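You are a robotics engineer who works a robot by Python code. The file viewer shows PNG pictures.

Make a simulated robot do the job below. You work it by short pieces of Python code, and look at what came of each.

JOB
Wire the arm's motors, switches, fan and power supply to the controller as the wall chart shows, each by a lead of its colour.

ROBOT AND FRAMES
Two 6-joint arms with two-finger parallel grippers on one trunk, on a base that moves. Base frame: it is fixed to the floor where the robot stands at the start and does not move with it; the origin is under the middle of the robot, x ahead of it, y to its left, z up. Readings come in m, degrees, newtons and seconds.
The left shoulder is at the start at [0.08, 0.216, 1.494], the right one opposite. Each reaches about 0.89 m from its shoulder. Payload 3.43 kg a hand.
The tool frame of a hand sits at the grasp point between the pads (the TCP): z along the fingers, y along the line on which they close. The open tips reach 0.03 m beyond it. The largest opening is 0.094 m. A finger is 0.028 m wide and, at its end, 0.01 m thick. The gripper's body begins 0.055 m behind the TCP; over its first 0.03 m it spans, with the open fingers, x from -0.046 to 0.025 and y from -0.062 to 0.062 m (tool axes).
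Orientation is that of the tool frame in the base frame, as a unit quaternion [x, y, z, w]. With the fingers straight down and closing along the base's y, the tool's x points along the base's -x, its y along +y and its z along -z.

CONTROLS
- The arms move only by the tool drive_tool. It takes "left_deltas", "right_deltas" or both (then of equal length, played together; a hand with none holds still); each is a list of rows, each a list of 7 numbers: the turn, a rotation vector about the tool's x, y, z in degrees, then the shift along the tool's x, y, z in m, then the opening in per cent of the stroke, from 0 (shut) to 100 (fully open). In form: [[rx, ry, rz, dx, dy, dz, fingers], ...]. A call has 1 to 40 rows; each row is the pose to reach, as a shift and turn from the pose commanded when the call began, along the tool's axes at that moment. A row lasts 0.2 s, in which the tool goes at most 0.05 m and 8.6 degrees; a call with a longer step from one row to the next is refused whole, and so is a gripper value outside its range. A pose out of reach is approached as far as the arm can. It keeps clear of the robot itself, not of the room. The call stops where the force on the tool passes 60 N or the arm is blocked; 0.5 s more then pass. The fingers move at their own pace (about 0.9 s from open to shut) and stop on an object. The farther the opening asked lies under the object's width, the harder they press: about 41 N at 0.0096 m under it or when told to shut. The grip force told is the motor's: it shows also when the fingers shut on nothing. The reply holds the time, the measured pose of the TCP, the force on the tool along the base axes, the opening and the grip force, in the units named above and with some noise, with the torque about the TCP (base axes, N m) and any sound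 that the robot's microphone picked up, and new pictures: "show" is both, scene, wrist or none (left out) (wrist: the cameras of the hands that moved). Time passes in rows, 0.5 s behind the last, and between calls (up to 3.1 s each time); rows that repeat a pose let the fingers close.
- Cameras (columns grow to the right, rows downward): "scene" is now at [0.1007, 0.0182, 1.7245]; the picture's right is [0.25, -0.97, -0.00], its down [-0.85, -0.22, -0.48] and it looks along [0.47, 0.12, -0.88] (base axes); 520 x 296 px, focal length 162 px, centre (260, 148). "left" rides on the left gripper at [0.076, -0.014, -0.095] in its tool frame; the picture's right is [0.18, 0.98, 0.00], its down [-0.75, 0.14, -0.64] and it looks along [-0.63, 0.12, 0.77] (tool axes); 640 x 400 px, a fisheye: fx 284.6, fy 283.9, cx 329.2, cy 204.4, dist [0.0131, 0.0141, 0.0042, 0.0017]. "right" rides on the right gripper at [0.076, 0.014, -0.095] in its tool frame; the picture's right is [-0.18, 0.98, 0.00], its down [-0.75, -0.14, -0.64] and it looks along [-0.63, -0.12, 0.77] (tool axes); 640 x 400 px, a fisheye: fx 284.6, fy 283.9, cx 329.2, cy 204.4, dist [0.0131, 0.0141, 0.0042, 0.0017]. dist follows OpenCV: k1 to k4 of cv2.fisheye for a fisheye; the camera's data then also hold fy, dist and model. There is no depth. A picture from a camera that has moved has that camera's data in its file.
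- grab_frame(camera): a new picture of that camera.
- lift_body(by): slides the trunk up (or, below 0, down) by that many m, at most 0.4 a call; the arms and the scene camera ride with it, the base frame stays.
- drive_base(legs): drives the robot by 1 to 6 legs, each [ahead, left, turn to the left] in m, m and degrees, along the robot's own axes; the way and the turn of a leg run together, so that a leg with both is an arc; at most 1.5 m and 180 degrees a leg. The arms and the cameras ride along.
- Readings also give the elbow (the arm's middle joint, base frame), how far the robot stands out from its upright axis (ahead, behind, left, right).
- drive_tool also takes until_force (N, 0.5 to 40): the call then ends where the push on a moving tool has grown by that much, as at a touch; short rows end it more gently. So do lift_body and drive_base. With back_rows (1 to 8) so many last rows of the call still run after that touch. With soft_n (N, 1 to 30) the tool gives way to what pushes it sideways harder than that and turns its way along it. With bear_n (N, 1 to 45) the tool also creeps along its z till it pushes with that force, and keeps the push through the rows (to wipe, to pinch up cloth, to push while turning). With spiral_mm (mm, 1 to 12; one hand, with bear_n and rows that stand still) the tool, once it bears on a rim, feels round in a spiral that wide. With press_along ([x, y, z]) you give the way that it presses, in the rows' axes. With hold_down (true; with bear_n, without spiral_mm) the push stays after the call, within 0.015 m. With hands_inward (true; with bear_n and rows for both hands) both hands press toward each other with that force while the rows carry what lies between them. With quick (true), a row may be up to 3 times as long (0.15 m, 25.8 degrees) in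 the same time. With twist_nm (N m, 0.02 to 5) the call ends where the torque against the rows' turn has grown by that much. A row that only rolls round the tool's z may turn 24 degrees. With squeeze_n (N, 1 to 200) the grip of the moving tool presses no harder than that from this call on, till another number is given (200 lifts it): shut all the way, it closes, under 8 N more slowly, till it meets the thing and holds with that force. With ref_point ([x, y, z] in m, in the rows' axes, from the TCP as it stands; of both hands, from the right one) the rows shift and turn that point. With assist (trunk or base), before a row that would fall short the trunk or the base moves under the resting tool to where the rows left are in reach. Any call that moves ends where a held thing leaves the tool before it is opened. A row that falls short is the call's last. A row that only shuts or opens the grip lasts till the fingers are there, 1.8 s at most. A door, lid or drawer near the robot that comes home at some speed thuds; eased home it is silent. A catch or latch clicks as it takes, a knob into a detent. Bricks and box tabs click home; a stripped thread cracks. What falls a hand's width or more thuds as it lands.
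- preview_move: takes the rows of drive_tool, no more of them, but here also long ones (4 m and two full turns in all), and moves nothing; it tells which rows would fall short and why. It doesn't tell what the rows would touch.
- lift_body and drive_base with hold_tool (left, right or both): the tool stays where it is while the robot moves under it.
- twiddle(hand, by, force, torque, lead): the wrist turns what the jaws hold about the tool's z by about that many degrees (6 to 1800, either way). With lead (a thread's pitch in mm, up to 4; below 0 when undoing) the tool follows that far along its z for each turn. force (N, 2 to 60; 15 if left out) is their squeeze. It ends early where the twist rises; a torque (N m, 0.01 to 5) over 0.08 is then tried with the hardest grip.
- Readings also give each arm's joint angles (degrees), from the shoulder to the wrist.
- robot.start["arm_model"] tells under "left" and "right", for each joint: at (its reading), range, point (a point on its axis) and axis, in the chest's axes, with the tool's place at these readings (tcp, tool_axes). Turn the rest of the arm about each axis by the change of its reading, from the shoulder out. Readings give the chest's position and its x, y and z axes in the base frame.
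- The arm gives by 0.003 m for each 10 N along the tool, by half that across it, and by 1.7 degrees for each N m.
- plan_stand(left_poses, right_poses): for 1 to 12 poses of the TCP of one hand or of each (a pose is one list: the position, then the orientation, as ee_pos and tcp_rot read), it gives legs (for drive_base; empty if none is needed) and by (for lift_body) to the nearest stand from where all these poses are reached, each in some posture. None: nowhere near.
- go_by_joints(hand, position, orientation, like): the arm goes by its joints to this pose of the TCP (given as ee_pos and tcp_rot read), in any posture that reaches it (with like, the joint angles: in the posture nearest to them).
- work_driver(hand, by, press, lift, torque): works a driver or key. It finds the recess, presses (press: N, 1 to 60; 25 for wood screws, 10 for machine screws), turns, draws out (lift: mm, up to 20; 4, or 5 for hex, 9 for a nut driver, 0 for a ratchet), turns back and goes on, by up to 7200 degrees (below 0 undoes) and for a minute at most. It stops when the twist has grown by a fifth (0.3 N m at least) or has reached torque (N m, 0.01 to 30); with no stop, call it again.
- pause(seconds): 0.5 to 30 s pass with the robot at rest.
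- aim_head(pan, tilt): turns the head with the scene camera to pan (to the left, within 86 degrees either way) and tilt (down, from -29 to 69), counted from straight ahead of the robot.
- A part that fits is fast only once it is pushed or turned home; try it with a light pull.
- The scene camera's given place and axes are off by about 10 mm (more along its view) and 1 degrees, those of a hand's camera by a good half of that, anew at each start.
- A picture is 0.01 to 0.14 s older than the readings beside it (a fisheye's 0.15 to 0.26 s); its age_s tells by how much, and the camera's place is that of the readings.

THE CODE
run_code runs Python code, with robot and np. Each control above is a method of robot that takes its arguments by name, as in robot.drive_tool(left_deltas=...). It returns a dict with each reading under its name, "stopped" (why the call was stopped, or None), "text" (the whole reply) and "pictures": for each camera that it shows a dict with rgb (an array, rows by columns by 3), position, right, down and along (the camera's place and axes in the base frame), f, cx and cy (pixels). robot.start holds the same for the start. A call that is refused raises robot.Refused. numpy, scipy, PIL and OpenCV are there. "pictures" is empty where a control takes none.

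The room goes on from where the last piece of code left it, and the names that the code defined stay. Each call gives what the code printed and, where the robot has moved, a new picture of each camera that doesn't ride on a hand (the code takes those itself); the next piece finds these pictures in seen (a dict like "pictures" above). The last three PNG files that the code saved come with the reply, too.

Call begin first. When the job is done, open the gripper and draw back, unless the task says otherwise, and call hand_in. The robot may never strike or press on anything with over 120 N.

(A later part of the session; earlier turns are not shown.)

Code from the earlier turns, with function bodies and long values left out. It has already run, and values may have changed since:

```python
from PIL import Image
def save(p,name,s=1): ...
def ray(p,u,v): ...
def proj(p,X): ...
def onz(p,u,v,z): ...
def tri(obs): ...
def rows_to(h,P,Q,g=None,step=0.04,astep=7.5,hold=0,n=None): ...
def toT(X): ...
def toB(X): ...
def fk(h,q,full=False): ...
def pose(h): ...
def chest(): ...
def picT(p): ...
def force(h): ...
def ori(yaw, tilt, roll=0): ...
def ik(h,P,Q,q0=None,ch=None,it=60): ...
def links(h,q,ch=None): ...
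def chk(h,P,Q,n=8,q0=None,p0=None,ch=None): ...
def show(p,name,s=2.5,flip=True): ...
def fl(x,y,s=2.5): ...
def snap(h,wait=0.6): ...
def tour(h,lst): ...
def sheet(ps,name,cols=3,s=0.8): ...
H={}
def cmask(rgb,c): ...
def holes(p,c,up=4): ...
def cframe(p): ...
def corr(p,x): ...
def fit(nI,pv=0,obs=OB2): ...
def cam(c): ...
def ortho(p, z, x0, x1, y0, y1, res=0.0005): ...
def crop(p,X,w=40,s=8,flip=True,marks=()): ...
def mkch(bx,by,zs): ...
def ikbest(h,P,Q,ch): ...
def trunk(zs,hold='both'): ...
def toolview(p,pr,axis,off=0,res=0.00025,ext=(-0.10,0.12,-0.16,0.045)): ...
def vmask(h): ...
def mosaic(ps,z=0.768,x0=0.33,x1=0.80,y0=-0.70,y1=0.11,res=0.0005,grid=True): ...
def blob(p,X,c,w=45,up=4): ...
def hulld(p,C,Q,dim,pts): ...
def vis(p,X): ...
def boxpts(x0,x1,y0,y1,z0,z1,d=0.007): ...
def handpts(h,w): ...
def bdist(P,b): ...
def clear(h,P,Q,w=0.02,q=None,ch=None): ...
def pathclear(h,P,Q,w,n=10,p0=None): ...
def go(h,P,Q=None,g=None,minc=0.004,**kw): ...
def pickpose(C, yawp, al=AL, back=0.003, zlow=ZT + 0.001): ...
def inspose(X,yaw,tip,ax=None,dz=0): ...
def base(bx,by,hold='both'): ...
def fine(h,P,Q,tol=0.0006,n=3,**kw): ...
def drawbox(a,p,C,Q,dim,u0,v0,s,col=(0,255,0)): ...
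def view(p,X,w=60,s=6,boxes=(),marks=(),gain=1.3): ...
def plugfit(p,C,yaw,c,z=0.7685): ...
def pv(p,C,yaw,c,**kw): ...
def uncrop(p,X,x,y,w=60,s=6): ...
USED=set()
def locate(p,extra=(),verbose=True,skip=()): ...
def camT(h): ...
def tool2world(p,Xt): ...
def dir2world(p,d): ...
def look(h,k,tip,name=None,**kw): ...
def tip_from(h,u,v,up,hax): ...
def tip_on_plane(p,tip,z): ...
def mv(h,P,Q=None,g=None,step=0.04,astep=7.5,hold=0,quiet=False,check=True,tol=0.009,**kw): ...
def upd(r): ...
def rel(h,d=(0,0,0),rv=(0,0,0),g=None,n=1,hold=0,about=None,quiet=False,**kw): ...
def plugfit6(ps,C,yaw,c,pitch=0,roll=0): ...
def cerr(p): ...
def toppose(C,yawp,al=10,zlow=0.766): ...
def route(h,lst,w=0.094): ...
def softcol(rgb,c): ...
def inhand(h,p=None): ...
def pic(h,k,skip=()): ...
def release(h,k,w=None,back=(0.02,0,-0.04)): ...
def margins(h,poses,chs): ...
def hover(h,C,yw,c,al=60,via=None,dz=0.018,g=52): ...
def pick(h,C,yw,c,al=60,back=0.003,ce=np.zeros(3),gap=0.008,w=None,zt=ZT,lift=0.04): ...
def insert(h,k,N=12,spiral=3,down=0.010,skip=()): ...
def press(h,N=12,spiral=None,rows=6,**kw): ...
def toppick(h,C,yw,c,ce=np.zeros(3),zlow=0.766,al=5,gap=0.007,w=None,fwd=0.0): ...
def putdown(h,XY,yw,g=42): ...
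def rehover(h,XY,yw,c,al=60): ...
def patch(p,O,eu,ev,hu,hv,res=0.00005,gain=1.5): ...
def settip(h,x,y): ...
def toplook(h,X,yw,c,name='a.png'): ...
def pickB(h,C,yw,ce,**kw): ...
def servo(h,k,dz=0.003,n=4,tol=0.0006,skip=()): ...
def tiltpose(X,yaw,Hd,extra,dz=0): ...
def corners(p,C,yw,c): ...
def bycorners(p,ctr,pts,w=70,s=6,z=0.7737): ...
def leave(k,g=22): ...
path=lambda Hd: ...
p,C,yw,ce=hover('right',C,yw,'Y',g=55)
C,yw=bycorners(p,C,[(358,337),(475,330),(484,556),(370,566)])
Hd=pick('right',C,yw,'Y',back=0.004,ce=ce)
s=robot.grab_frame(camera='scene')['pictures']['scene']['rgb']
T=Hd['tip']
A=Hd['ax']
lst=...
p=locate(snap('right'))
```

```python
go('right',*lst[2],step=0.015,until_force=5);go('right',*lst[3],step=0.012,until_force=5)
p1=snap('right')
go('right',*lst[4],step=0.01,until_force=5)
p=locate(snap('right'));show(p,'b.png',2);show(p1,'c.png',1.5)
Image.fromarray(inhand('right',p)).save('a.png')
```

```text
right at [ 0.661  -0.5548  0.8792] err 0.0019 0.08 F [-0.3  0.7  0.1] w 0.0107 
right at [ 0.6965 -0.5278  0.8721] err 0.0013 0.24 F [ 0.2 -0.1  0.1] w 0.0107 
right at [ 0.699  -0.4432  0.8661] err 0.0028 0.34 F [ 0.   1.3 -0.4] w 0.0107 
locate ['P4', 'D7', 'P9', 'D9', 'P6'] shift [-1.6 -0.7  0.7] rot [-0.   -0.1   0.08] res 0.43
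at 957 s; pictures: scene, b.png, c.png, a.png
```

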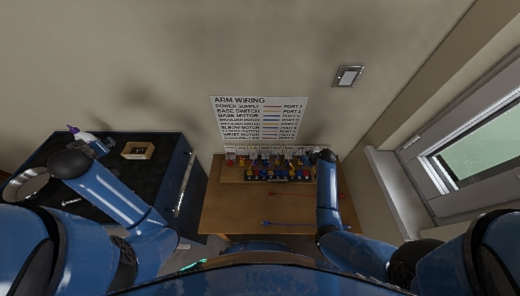

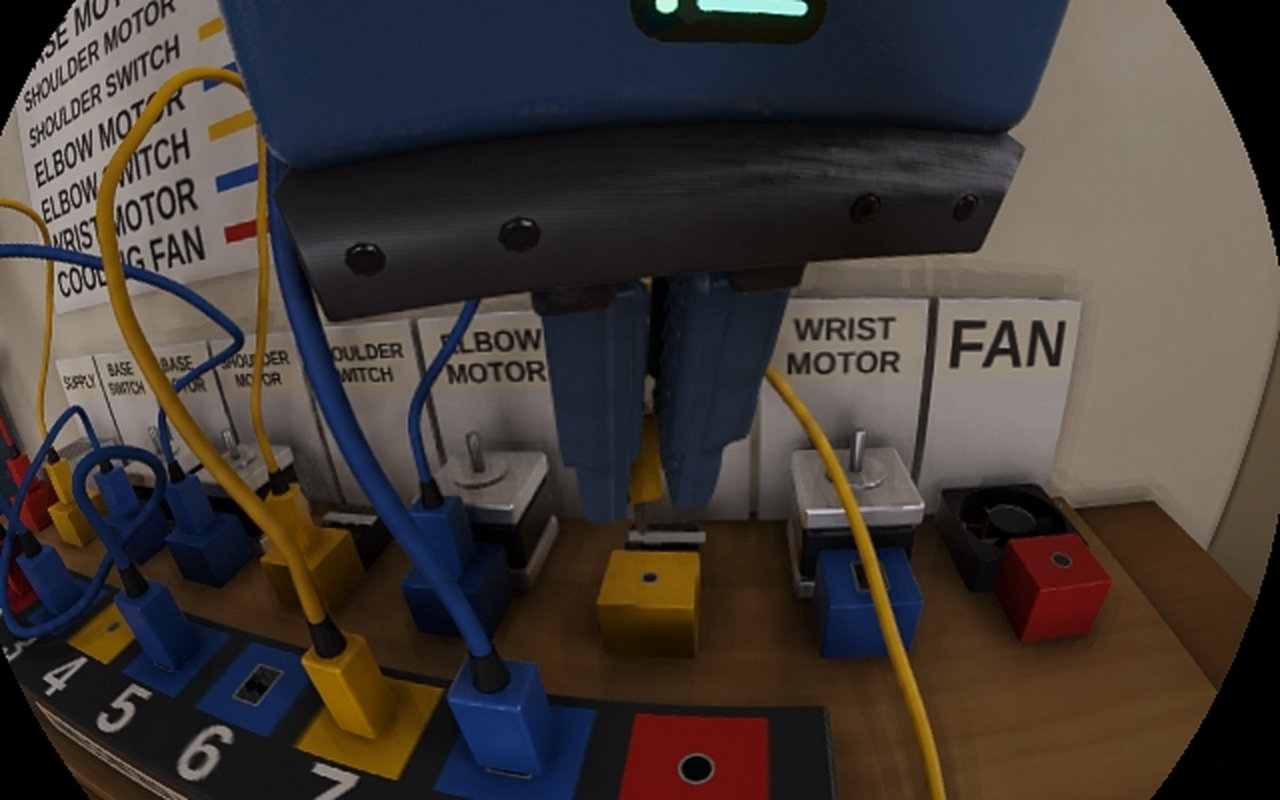

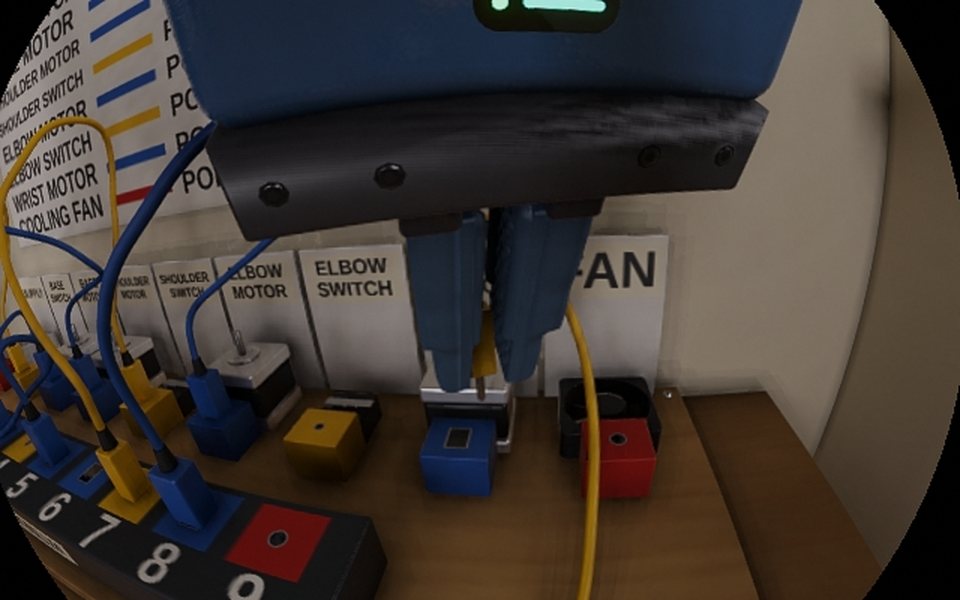

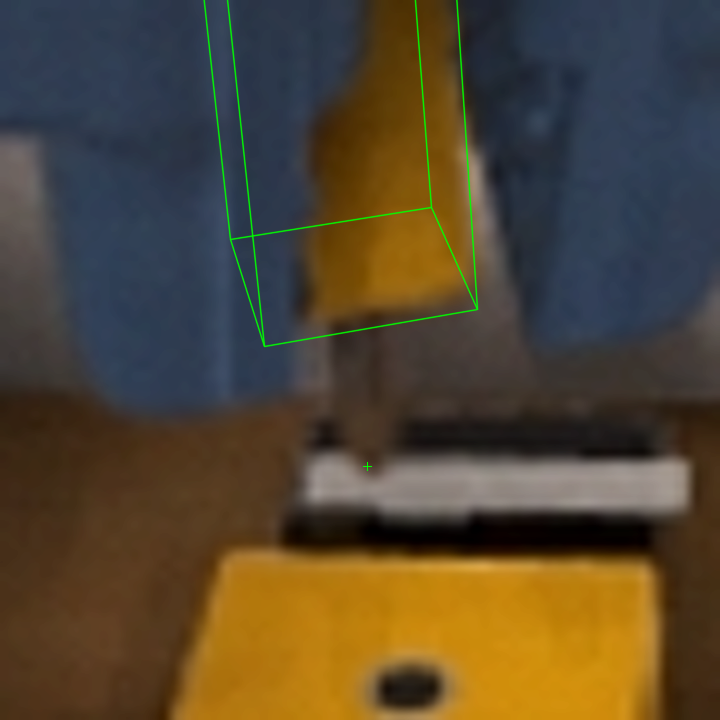

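```python
settip('right',370,469)
ok,e=insert('right','D7',N=12,spiral=3)
```

```text
tip [0.007  0.0002 0.0542]
locate ['P4', 'D7', 'P9', 'D9', 'P6'] shift [-1.7 -0.8  0.8] rot [-0.03 -0.1   0.09] res 0.45
  tip-hole [-2.4  0.5 19.4]
  tip-hole [-0.2  0.5  8.6]
  tip-hole [ 0.2 -0.5  4.3]
tip-hole [ 0.1 -0.6  4.2]
right moved [-0.4  0.9 -8.2] F [-0.4  1.   2.4] w 0.0107 
tip-hole [ 0.4 -0.1 -4.6]
   >> heard: snap
press moved [  0.3   0.2 -10.6] F [-2.   0.9  2.4] w 0.0107 stopped in row 6 (right hand): it sank and bears again, or is held from two sides; the com
tip-hole [  0.4  -0.1 -14.4]
SNAP
at 967 s; pictures: scene, a.png
```

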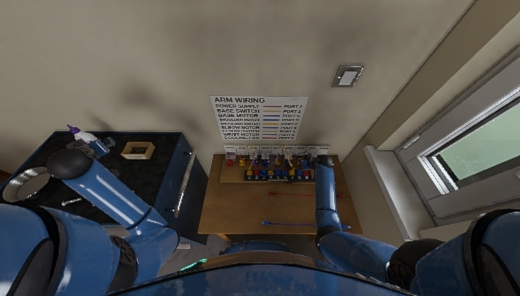

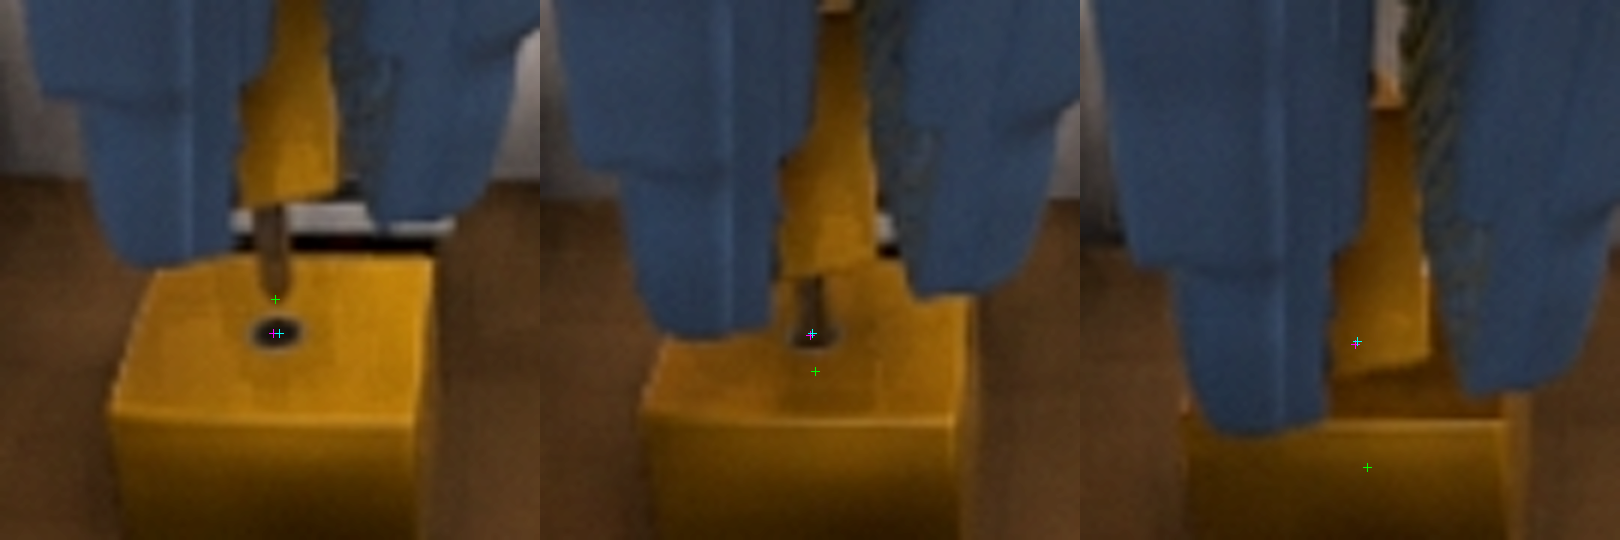

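```python
rel('right',g=22,hold=3);USED.add('D7')
rel('right',[-0.02,-0.005,0.03],n=4,until_force=5)
rel('right',[-0.02,-0.015,0.05],n=4,until_force=5)
p1=snap('right')
rel('right',[-0.05,-0.04,0.01],n=4,until_force=5)
p=snap('right');show(p1,'a.png',1.5);show(p,'b.png',1.5)
```

```text
right moved [-0.  -1.1 -1.4] F [-0.2 -1.4  0.1] w 0.0207 
right moved [-20.6  -4.4  30.4] F [ 0.2 -0.3  0.2] w 0.0207 
right moved [-21.2 -13.3  50.7] F [ 0.1  0.1 -0.1] w 0.0207 
right moved [-49.2 -41.5   9. ] F [-0.6  0.1 -0.5] w 0.0207
at 977 s; pictures: scene, a.png, b.png
```

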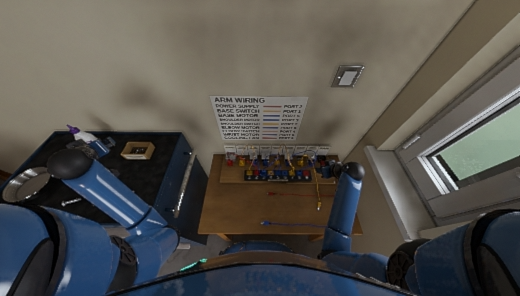

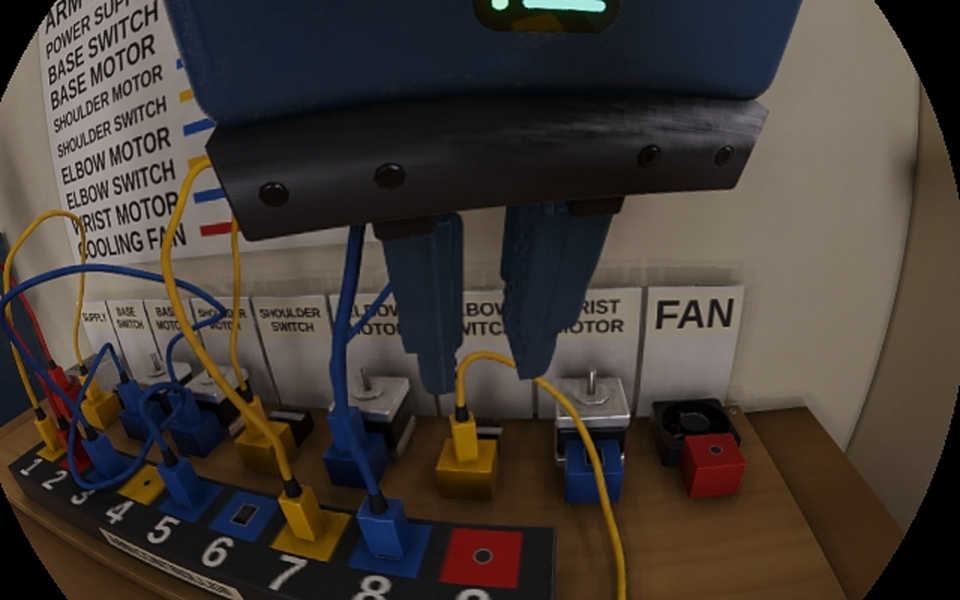

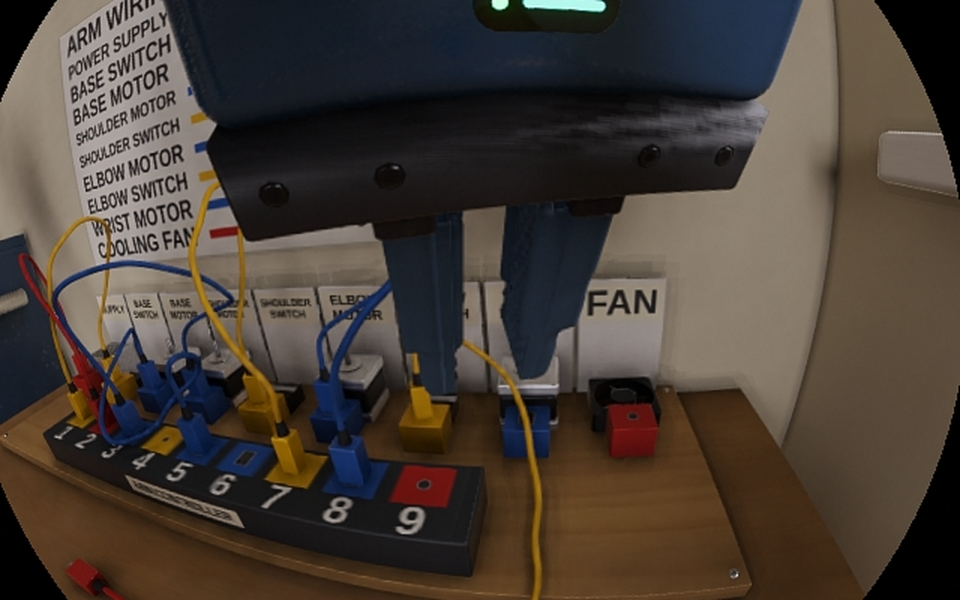

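```python
go('right',[0.52,-0.51,0.92],ori(5,15),g=55,quiet=True)
trunk(1.44)
go('right',[0.47,-0.50,0.87],ori(0,-10),quiet=True)
p=locate(snap('right'));show(p,'b.png',2)
```

```text
trunk None [ 0.121  -0.2007  1.4374] [0.5426 0.3831 1.1665] [ 0.519  -0.5099  0.92  ]
no holes
at 982 s; pictures: scene, b.png
```

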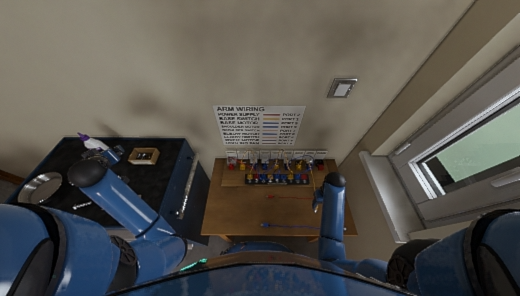

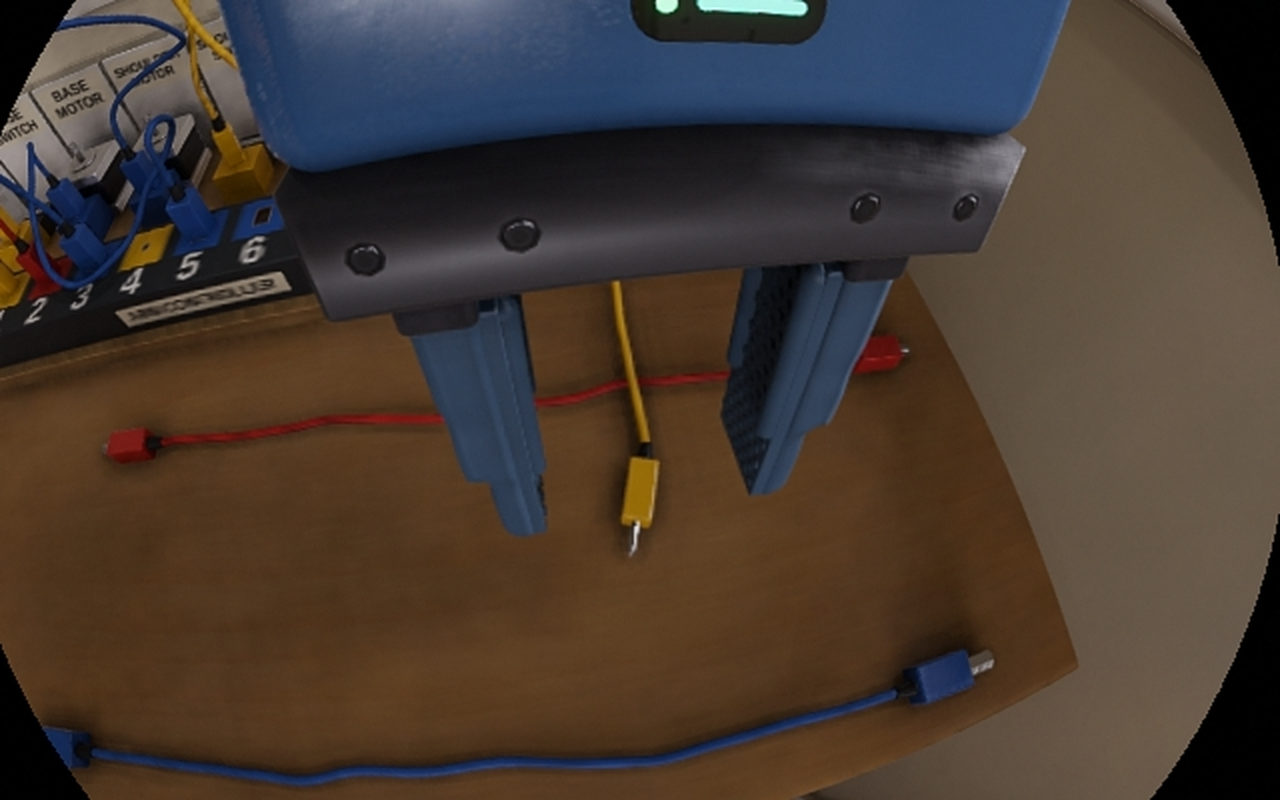

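```python
p=locate(p,verbose=False);XF=onz(p,*fl(641,492,2),0.7737);CF,ywF=plugfit(p,XF,168,'Y')
go('right',[0.50,-0.36,0.89],ori(0,15),g=80,quiet=True)
trunk(1.40)
go('right',[0.575,-0.275,0.872],ori(5,25),quiet=True)
pa=locate(snap('right'))
go('right',[0.57,-0.33,0.86],ori(35,35),quiet=True)
pb=locate(snap('right'))
Image.fromarray(np.hstack([view(q,H['P4']+[0,0,0.02],w=80,s=5,marks=[H['P4']],gain=1.6) for q in (pa,pb)])).save('a.png')
```

```text
no holes
plug [ 0.4843 -0.5091  0.7685] 161.8 res 0.56
trunk None [ 0.1198 -0.2005  1.4025] [0.5419 0.3822 1.1676] [ 0.4993 -0.3586  0.8884]
locate ['P9'] shift [-0.6 -0.8  0.3] rot [-0.01 -0.13 -0.01] res 0.03
locate ['P4', 'P9', 'P6'] shift [-0.3 -0.6  0.4] rot [-0.04 -0.07  0.04] res 0.04
at 988 s; pictures: scene, a.png
```

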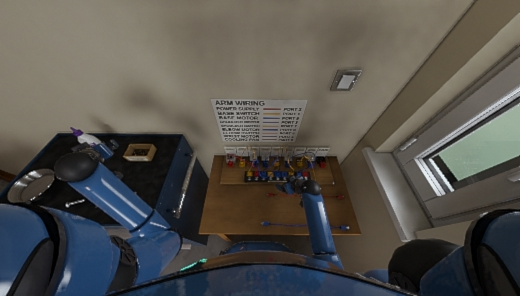

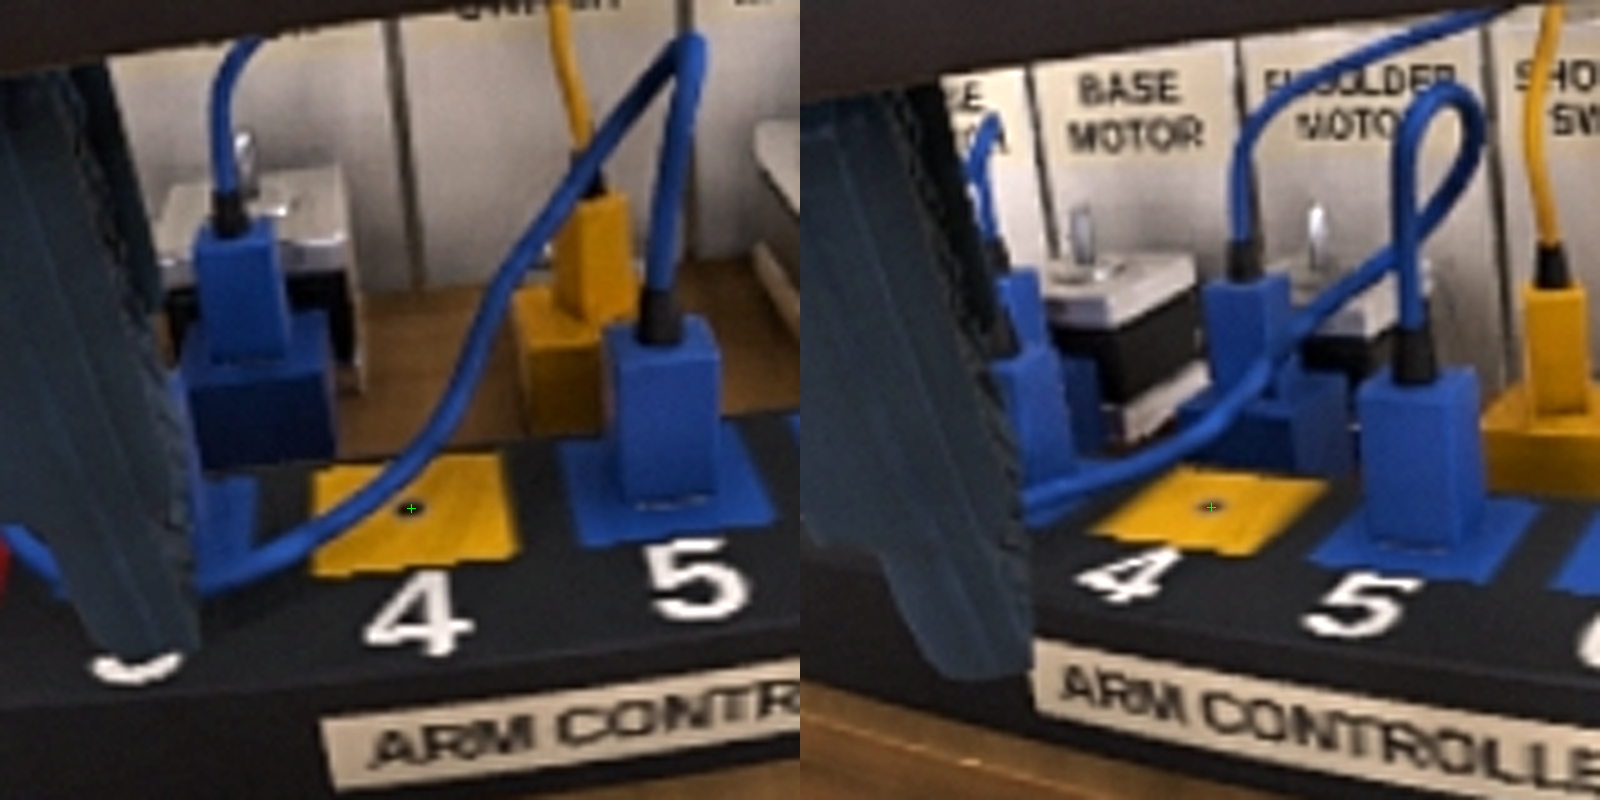

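```python
ctr=H['P4']+[0,0,0.02]
A_=[(200,592),(270,555),(340,515),(400,470),(445,420),(475,350),(500,290),(550,215),(610,130),(660,65)]
B_=np.array([(230,495),(290,480),(350,455),(410,425),(450,385),(490,335),(540,297),(590,255),(640,205),(670,150),(675,110)],float)
Bd=np.vstack([np.linspace(B_[i],B_[i+1],20) for i in range(len(B_)-1)])
Buv=np.array([uncrop(pb,ctr,x,y,80,5) for x,y in Bd])
for x,y in A_:
    uv=uncrop(pa,ctr,x,y,80,5);best=[]
    for z in np.arange(0.80,0.89,0.0005):
        X=onz(pa,*uv,z);best.append((np.linalg.norm(Buv-proj(pb,X)[0],axis=1).min(),z,X))
    b=min(best,key=lambda t:t[0]);print(((b[2]-H['P4'])*1000).round(1),round(b[0],2))
```

```text
[-14.5  32.5  -1.4] 7.15
[-21.8  19.7   9.6] 0.14
[-17.2   9.5  12.1] 0.11
[-12.5   0.5  15.6] 0.28
[-5.  -6.7 18.6] 0.24
[  2.6 -12.3  25.6] 0.2
[ 10.7 -17.1  31.1] 0.28
[ 20.1 -26.4  38.6] 0.21
[ 26.1 -37.3  49.6] 0.09
[ 20.  -44.6  61.6] 0.49
at 988 s; pictures: none, as the robot has not moved
```

```python
for XY in ([0.48,-0.33],[0.48,-0.37],[0.46,-0.36]):
    print(XY)
    margins('right',[pickpose(XY,y,60) for y in (110,120,125,130,135,140)],[(0.12,-0.2,z) for z in (1.41,1.43,1.45)])
margins('right',[inspose(H['P4'],y,T,A,dz=d) for y in (20,30,40) for d in (0.03,-0.012)],[(0.12,-0.2,z) for z in (1.39,1.42)])
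```

```text
[0.48, -0.33]
(0.12, -0.2, 1.41) [9, 7, 6, 5, 5, 6]
(0.12, -0.2, 1.43) [13, 11, 11, 12, -50, -50]
(0.12, -0.2, 1.45) [17, 18, -50, -51, -51, -52]
[0.48, -0.37]
(0.12, -0.2, 1.41) [6, 4, 4, 4, 4, 6]
(0.12, -0.2, 1.43) [10, 10, 11, 14, -50, -51]
(0.12, -0.2, 1.45) [16, -50, -50, -51, -52, -52]
[0.46, -0.36]
(0.12, -0.2, 1.41) [5, 3, 2, 1, 1, 1]
(0.12, -0.2, 1.43) [9, 7, 7, 7, 8, 10]
(0.12, -0.2, 1.45) [13, 13, 15, -50, -50, -51]
(0.12, -0.2, 1.39) [42, 50, 41, 49, 39, 46]
(0.12, -0.2, 1.42) [47, 55, 47, 54, 44, 52]
at 988 s; pictures: none, as the robot has not moved
```

```python
go('right',[0.51,-0.40,0.88],ori(5,15),g=55,quiet=True)
trunk(1.44)
go('right',[0.48,-0.49,0.87],ori(-15,-10),quiet=True)
p,C,yw,ce=toplook('right',CF,ywF,'Y')
```

```text
trunk None [ 0.1208 -0.2017  1.4364] [0.5408 0.3822 1.1657] [ 0.5109 -0.4004  0.8783]
locate ['P6'] shift [ 0.1 -0.2 -0.1] rot [-0.01 -0.02  0.01] res 0.0
plug [ 0.4842 -0.5091  0.7685] 161.8 res 1.07
at 994 s; pictures: scene, a.png
```

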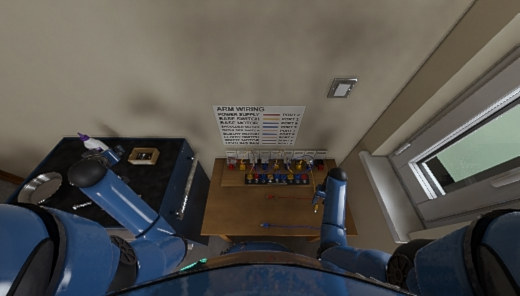

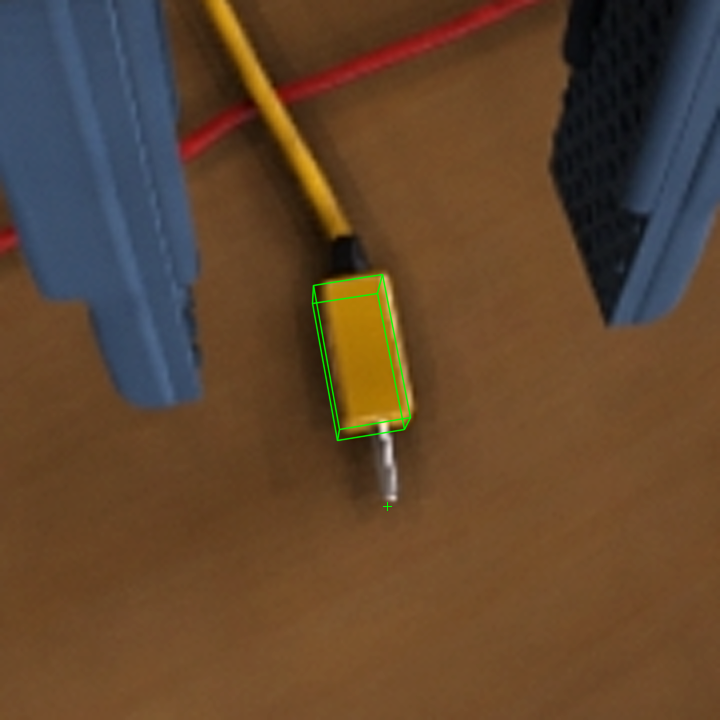

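```python
toppick('right',C,yw,'Y',ce,zlow=0.7665)
go('right',[0.485,-0.43,0.845],ori(-50,-5),quiet=True)
go('right',[0.48,-0.37,0.84],ori(-75,-5),quiet=True);print(force('right'))
putdown('right',[0.48,-0.35],95,g=44)
p=locate(snap('right'));show(p,'b.png',2)
```

```text
right at [ 0.4842 -0.509   0.7977] err 0.0015 0.4 F [0.3 0.8 0.2] w 0.0188 
dz 0.0001
right moved [ 0.1  0.  -0.3] F [ 0.1 -1.3  0.3] w 0.0108 
[ 0.1655 -0.2694  0.1   ]
right moved [-0.7 -0.2 -8.5] F [-0.2 -0.2  0.5] w 0.0108 stopped in row 5 (right hand): the force on the tool changed by as muc
down -0.0006
locate ['P9', 'P6'] shift [0.2 0.  1.3] rot [ 0.13 -0.03  0.18] res 0.11
at 1009 s; pictures: scene, b.png
```

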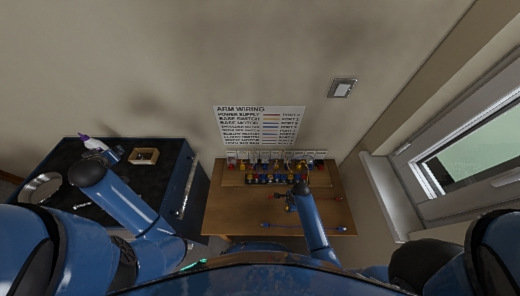

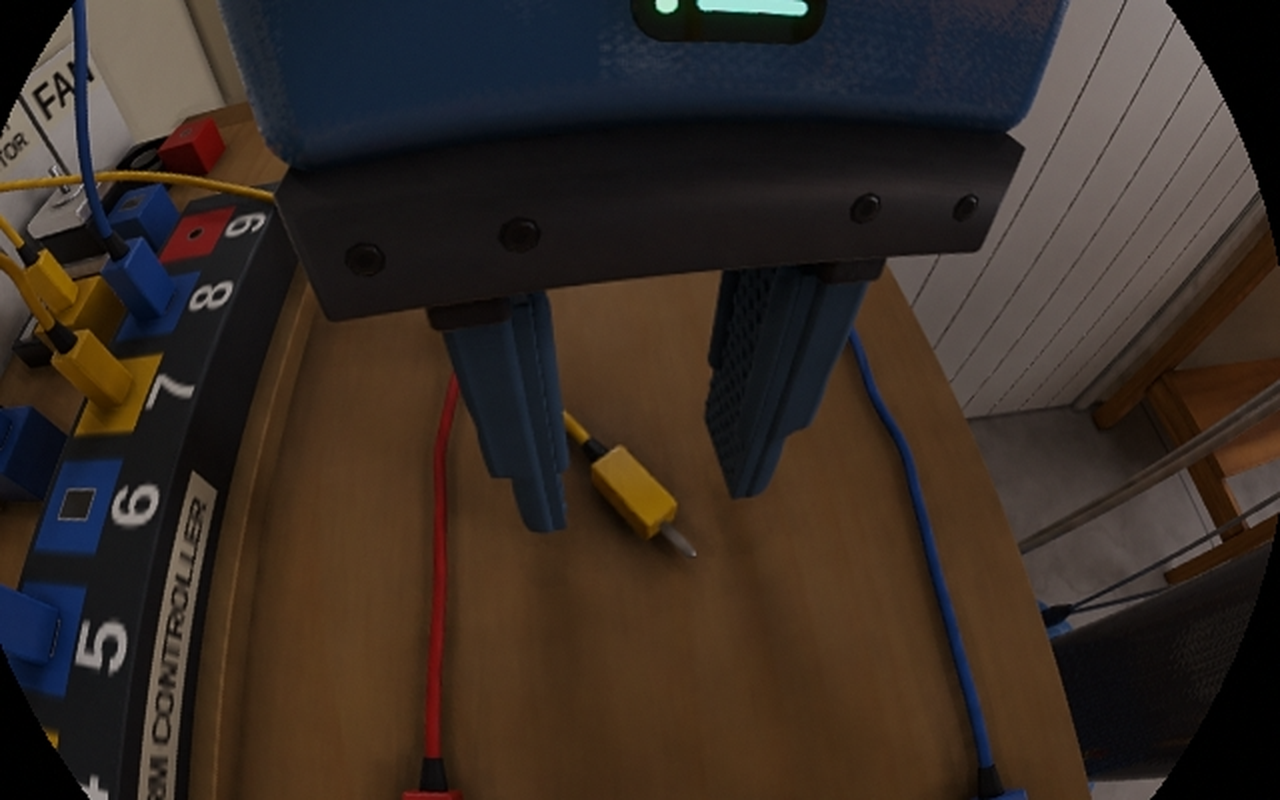

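```python
X=onz(p,*fl(633,490,2),0.7715);C,yw=plugfit(p,X,126,'Y')
rel('right',[0,0,0.012],n=2,g=55,quiet=True)
Pp,Qp=pickpose(C,112,60,zlow=0.7612)
go('right',Pp+[0,0,0.026],Qp,astep=6,g=52,quiet=True)
trunk(1.42)
Pp,Qp=pickpose(C,min(yw-3,124),60,zlow=0.7612)
go('right',Pp+[0,0,0.02],Qp,astep=6,quiet=True)
p=locate(snap('right'));C2,yw2=plugfit(p,C,yw,'Y');ce=cerr(p);print(ce,force('right'),chk('right',Pp,Qp))
Image.fromarray(pv(p,C,yw,'Y',w=70,s=6)).save('a.png')
```

```text
plug [ 0.4815 -0.3522  0.7685] 126.7 res 3.19
trunk None [ 0.1214 -0.2003  1.422 ] [0.541  0.3811 1.167 ] [ 0.4903 -0.3725  0.8149]
locate ['P4', 'P6'] shift [-0.2  0.2  0.6] rot [ 0.02  0.02 -0.05] res 0.02
plug [ 0.4783 -0.3506  0.7685] 128.5 res 1.29
[ 0.001  -0.0008  0.0005] [-0.796  -0.6375 -0.2   ] (array([  14.8787,   19.4893,    0.    ,   37.9983,   36.7413, -106.1044,
         35.6158]), 6.393581968132599e-05, 4.303566736329628)
at 1015 s; pictures: scene, a.png
```

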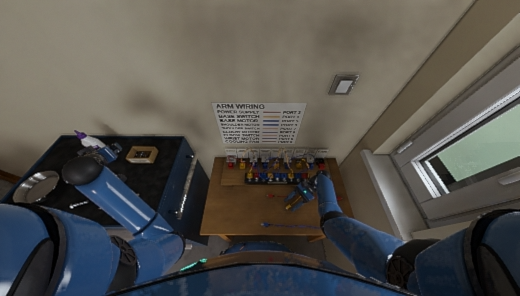

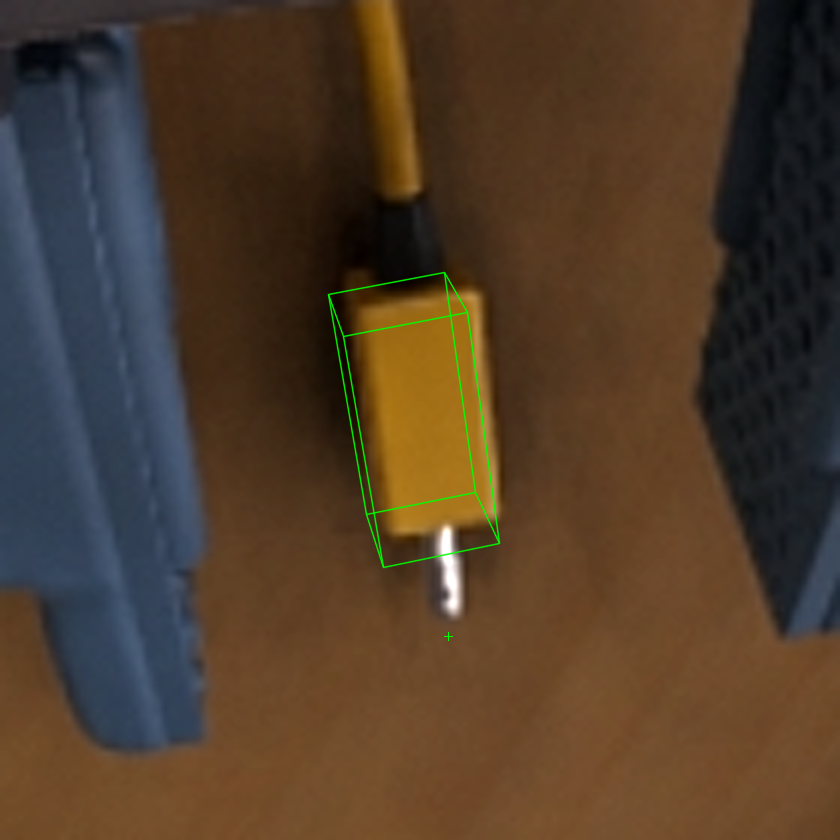

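```python
C,yw=bycorners(p,C,[(358,304),(482,288),(501,519),(388,538)])
Hd=pick('right',C,yw-1.5,'Y',back=0.004,ce=ce,lift=0.025)
Image.fromarray(inhand('right')).save('a.png')
T=Hd['tip'];A=Hd['ax']
lst=[inspose([0.51,-0.36,0.82],-25,T,A),inspose([0.57,-0.31,0.85],10,T,A),inspose(H['P4']+[-0.02,0,0],30,T,A,dz=0.045)]
print(route('right',lst,w=0.012))
```

```text
corners [ 0.4819 -0.3549  0.7685] 124.3 len 0.0252
right at [ 0.4935 -0.3726  0.7869] err 0.0024 0.18 F [-0.8 -0.1  2. ] w 0.0197 stopped in row 9 (right hand): the force on the tool changed by as muc
corner z 0.7597
right moved [ 0.1 -0.2  0. ] F [0.2 0.4 2.2] w 0.0106 
[ 0.491 -0.351  0.869] [-29. -21.   0. 113. -25. -75.  57.] 0.0002 3.7 (0.0254, 'finger', 'table')
[ 0.549 -0.314  0.899] [-19. -15.   0. 114.  -5. -69.   9.] 0.0 32.4 (0.0767, 'finger', 'table')
[ 0.609 -0.27   0.897] [-16.  -4.   0. 103.   7. -70. -14.] 0.0 33.9 (0.0611, 'finger', 'ctrl')
True
at 1023 s; pictures: scene, a.png
```

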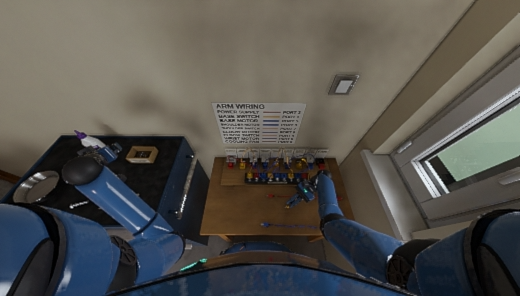

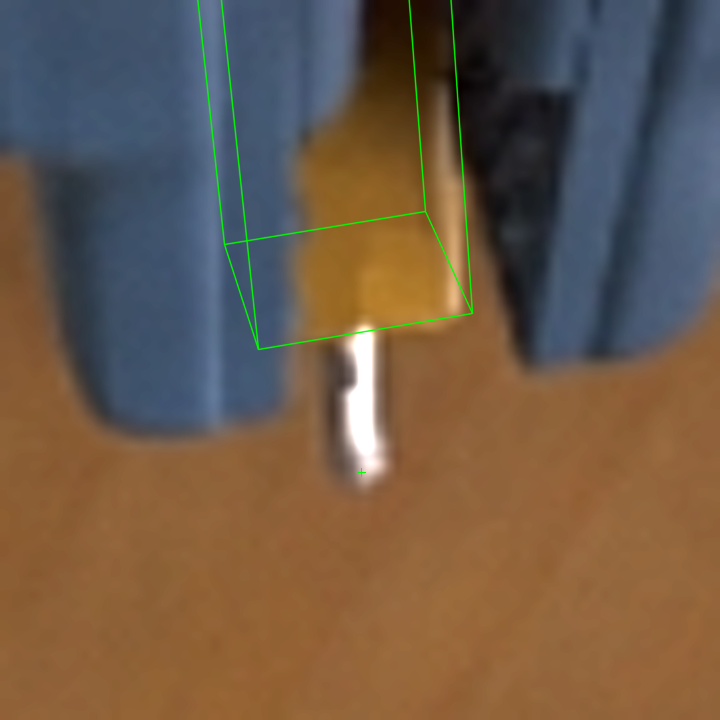

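```python
settip('right',360,488);T=Hd['tip']
go('right',*lst[0]);trunk(1.39)
go('right',*lst[1],step=0.015,until_force=4)
p=locate(snap('right'));show(p,'b.png',2)
```

```text
tip [0.007  0.0002 0.0541]
right at [ 0.4904 -0.3524  0.8688] err 0.0014 0.3 F [-0.5 -0.3 -0.3] w 0.0106 
trunk None [ 0.1205 -0.2013  1.3905] [0.541  0.3812 1.1672] [ 0.4905 -0.3523  0.869 ]
right at [ 0.5486 -0.3123  0.8995] err 0.0015 0.2 F [ 0.2 -0.7 -0.8] w 0.0106 
locate ['P4', 'P9'] shift [ 0.5 -1.4 -0.6] rot [ 0.02 -0.12 -0.01] res 0.05
at 1031 s; pictures: scene, b.png
```

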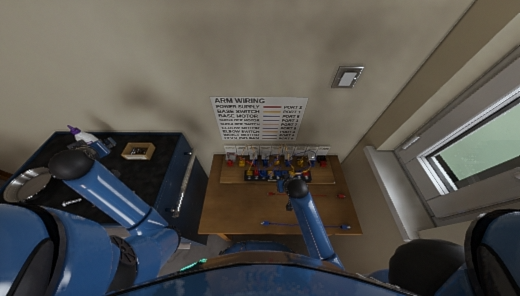

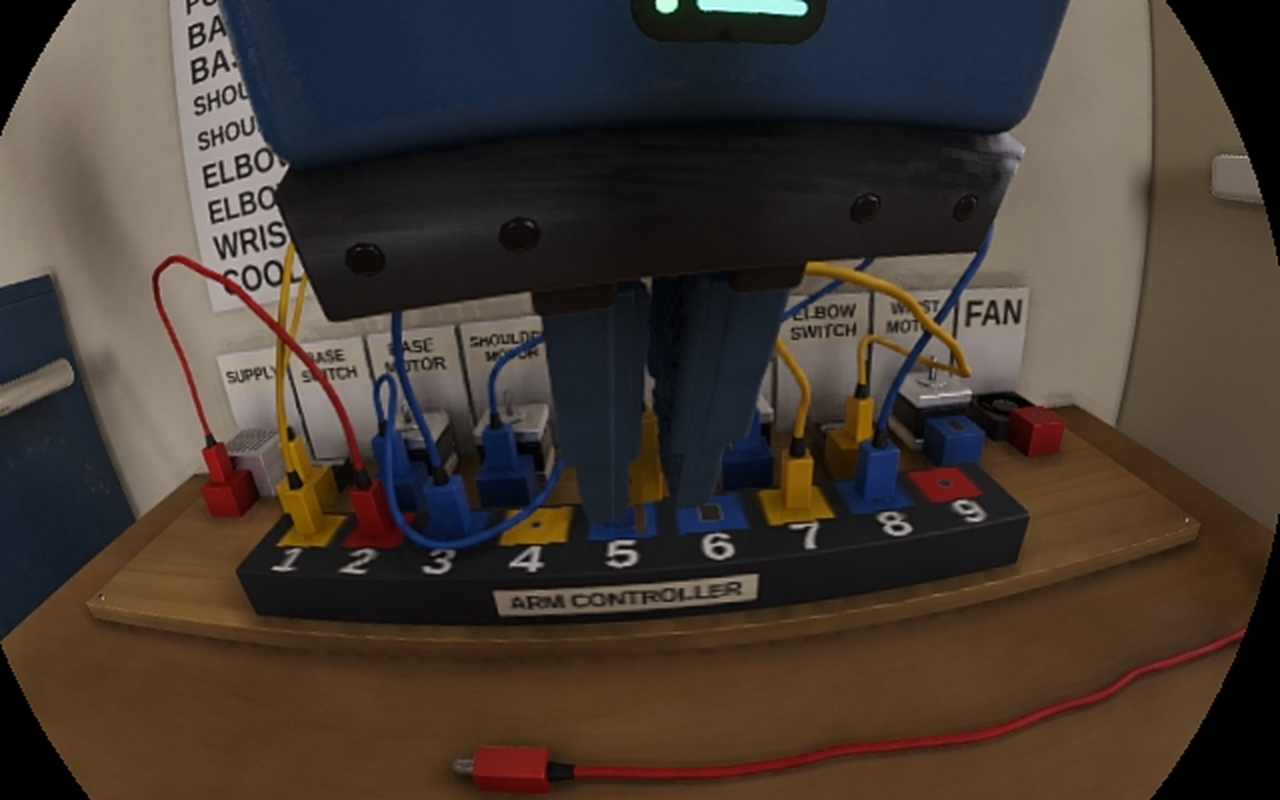

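```python
go('right',*inspose(H['P4']+[-0.025,0.003,0],30,T,A,dz=0.042),step=0.012,until_force=4)
go('right',*inspose(H['P4']+[0.002,0.003,0],35,T,A,dz=0.034),step=0.008,until_force=4)
p=locate(snap('right'));show(p,'b.png',2)
im,e=pic('right','P4');Image.fromarray(im).save('a.png')
```

```text
right at [ 0.6045 -0.2677  0.8933] err 0.0018 0.41 F [-0.1 -0.2 -0.1] w 0.0106 
right at [ 0.6309 -0.2682  0.8859] err 0.0013 0.35 F [ 0.5 -0.3  0.3] w 0.0106 
locate ['P6'] shift [-0.3 -0.8 -0.1] rot [ 0.03 -0.05 -0.01] res 0.01
tip-hole [ 1.2  2.5 34.3]
at 1040 s; pictures: scene, b.png, a.png
```

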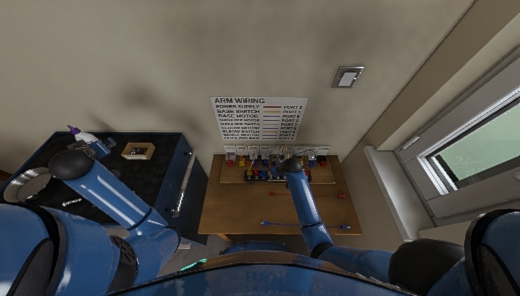

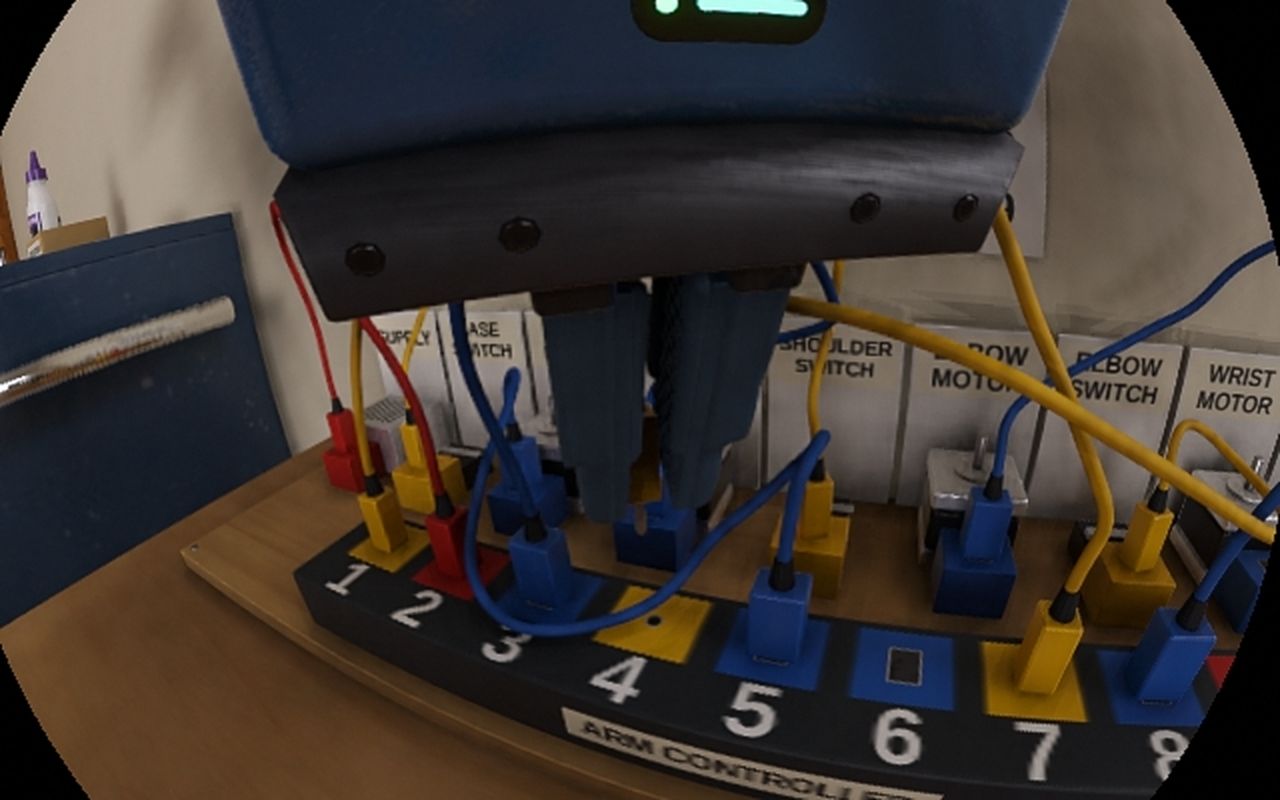

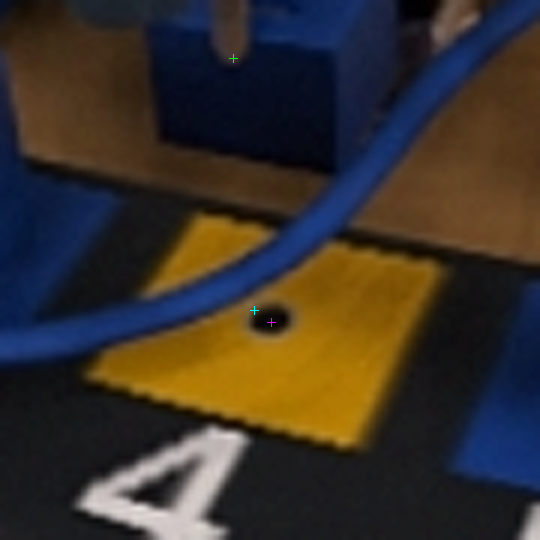

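```python
rel('right',[0.002,0.0,-0.018],n=4,hold=1,until_force=3)
im0,e=pic('right','P4')
rel('right',[0,0,-(e[2]-0.004)],n=4,hold=1,until_force=3)
im1,e=pic('right','P4')
Image.fromarray(np.hstack([im0,im1])).save('a.png')
p=snap('right');show(p,'b.png',2)
```

```text
right moved [  4.1   0.4 -17.3] F [-0.5 -0.3 -0.9] w 0.0106 
tip-hole [ 5.   2.6 15.7]
right moved [  0.   -0.1 -12.3] F [ 0.3 -0.5 -0.1] w 0.0106 
tip-hole [5.5 1.9 4.2]
at 1051 s; pictures: scene, a.png, b.png
```

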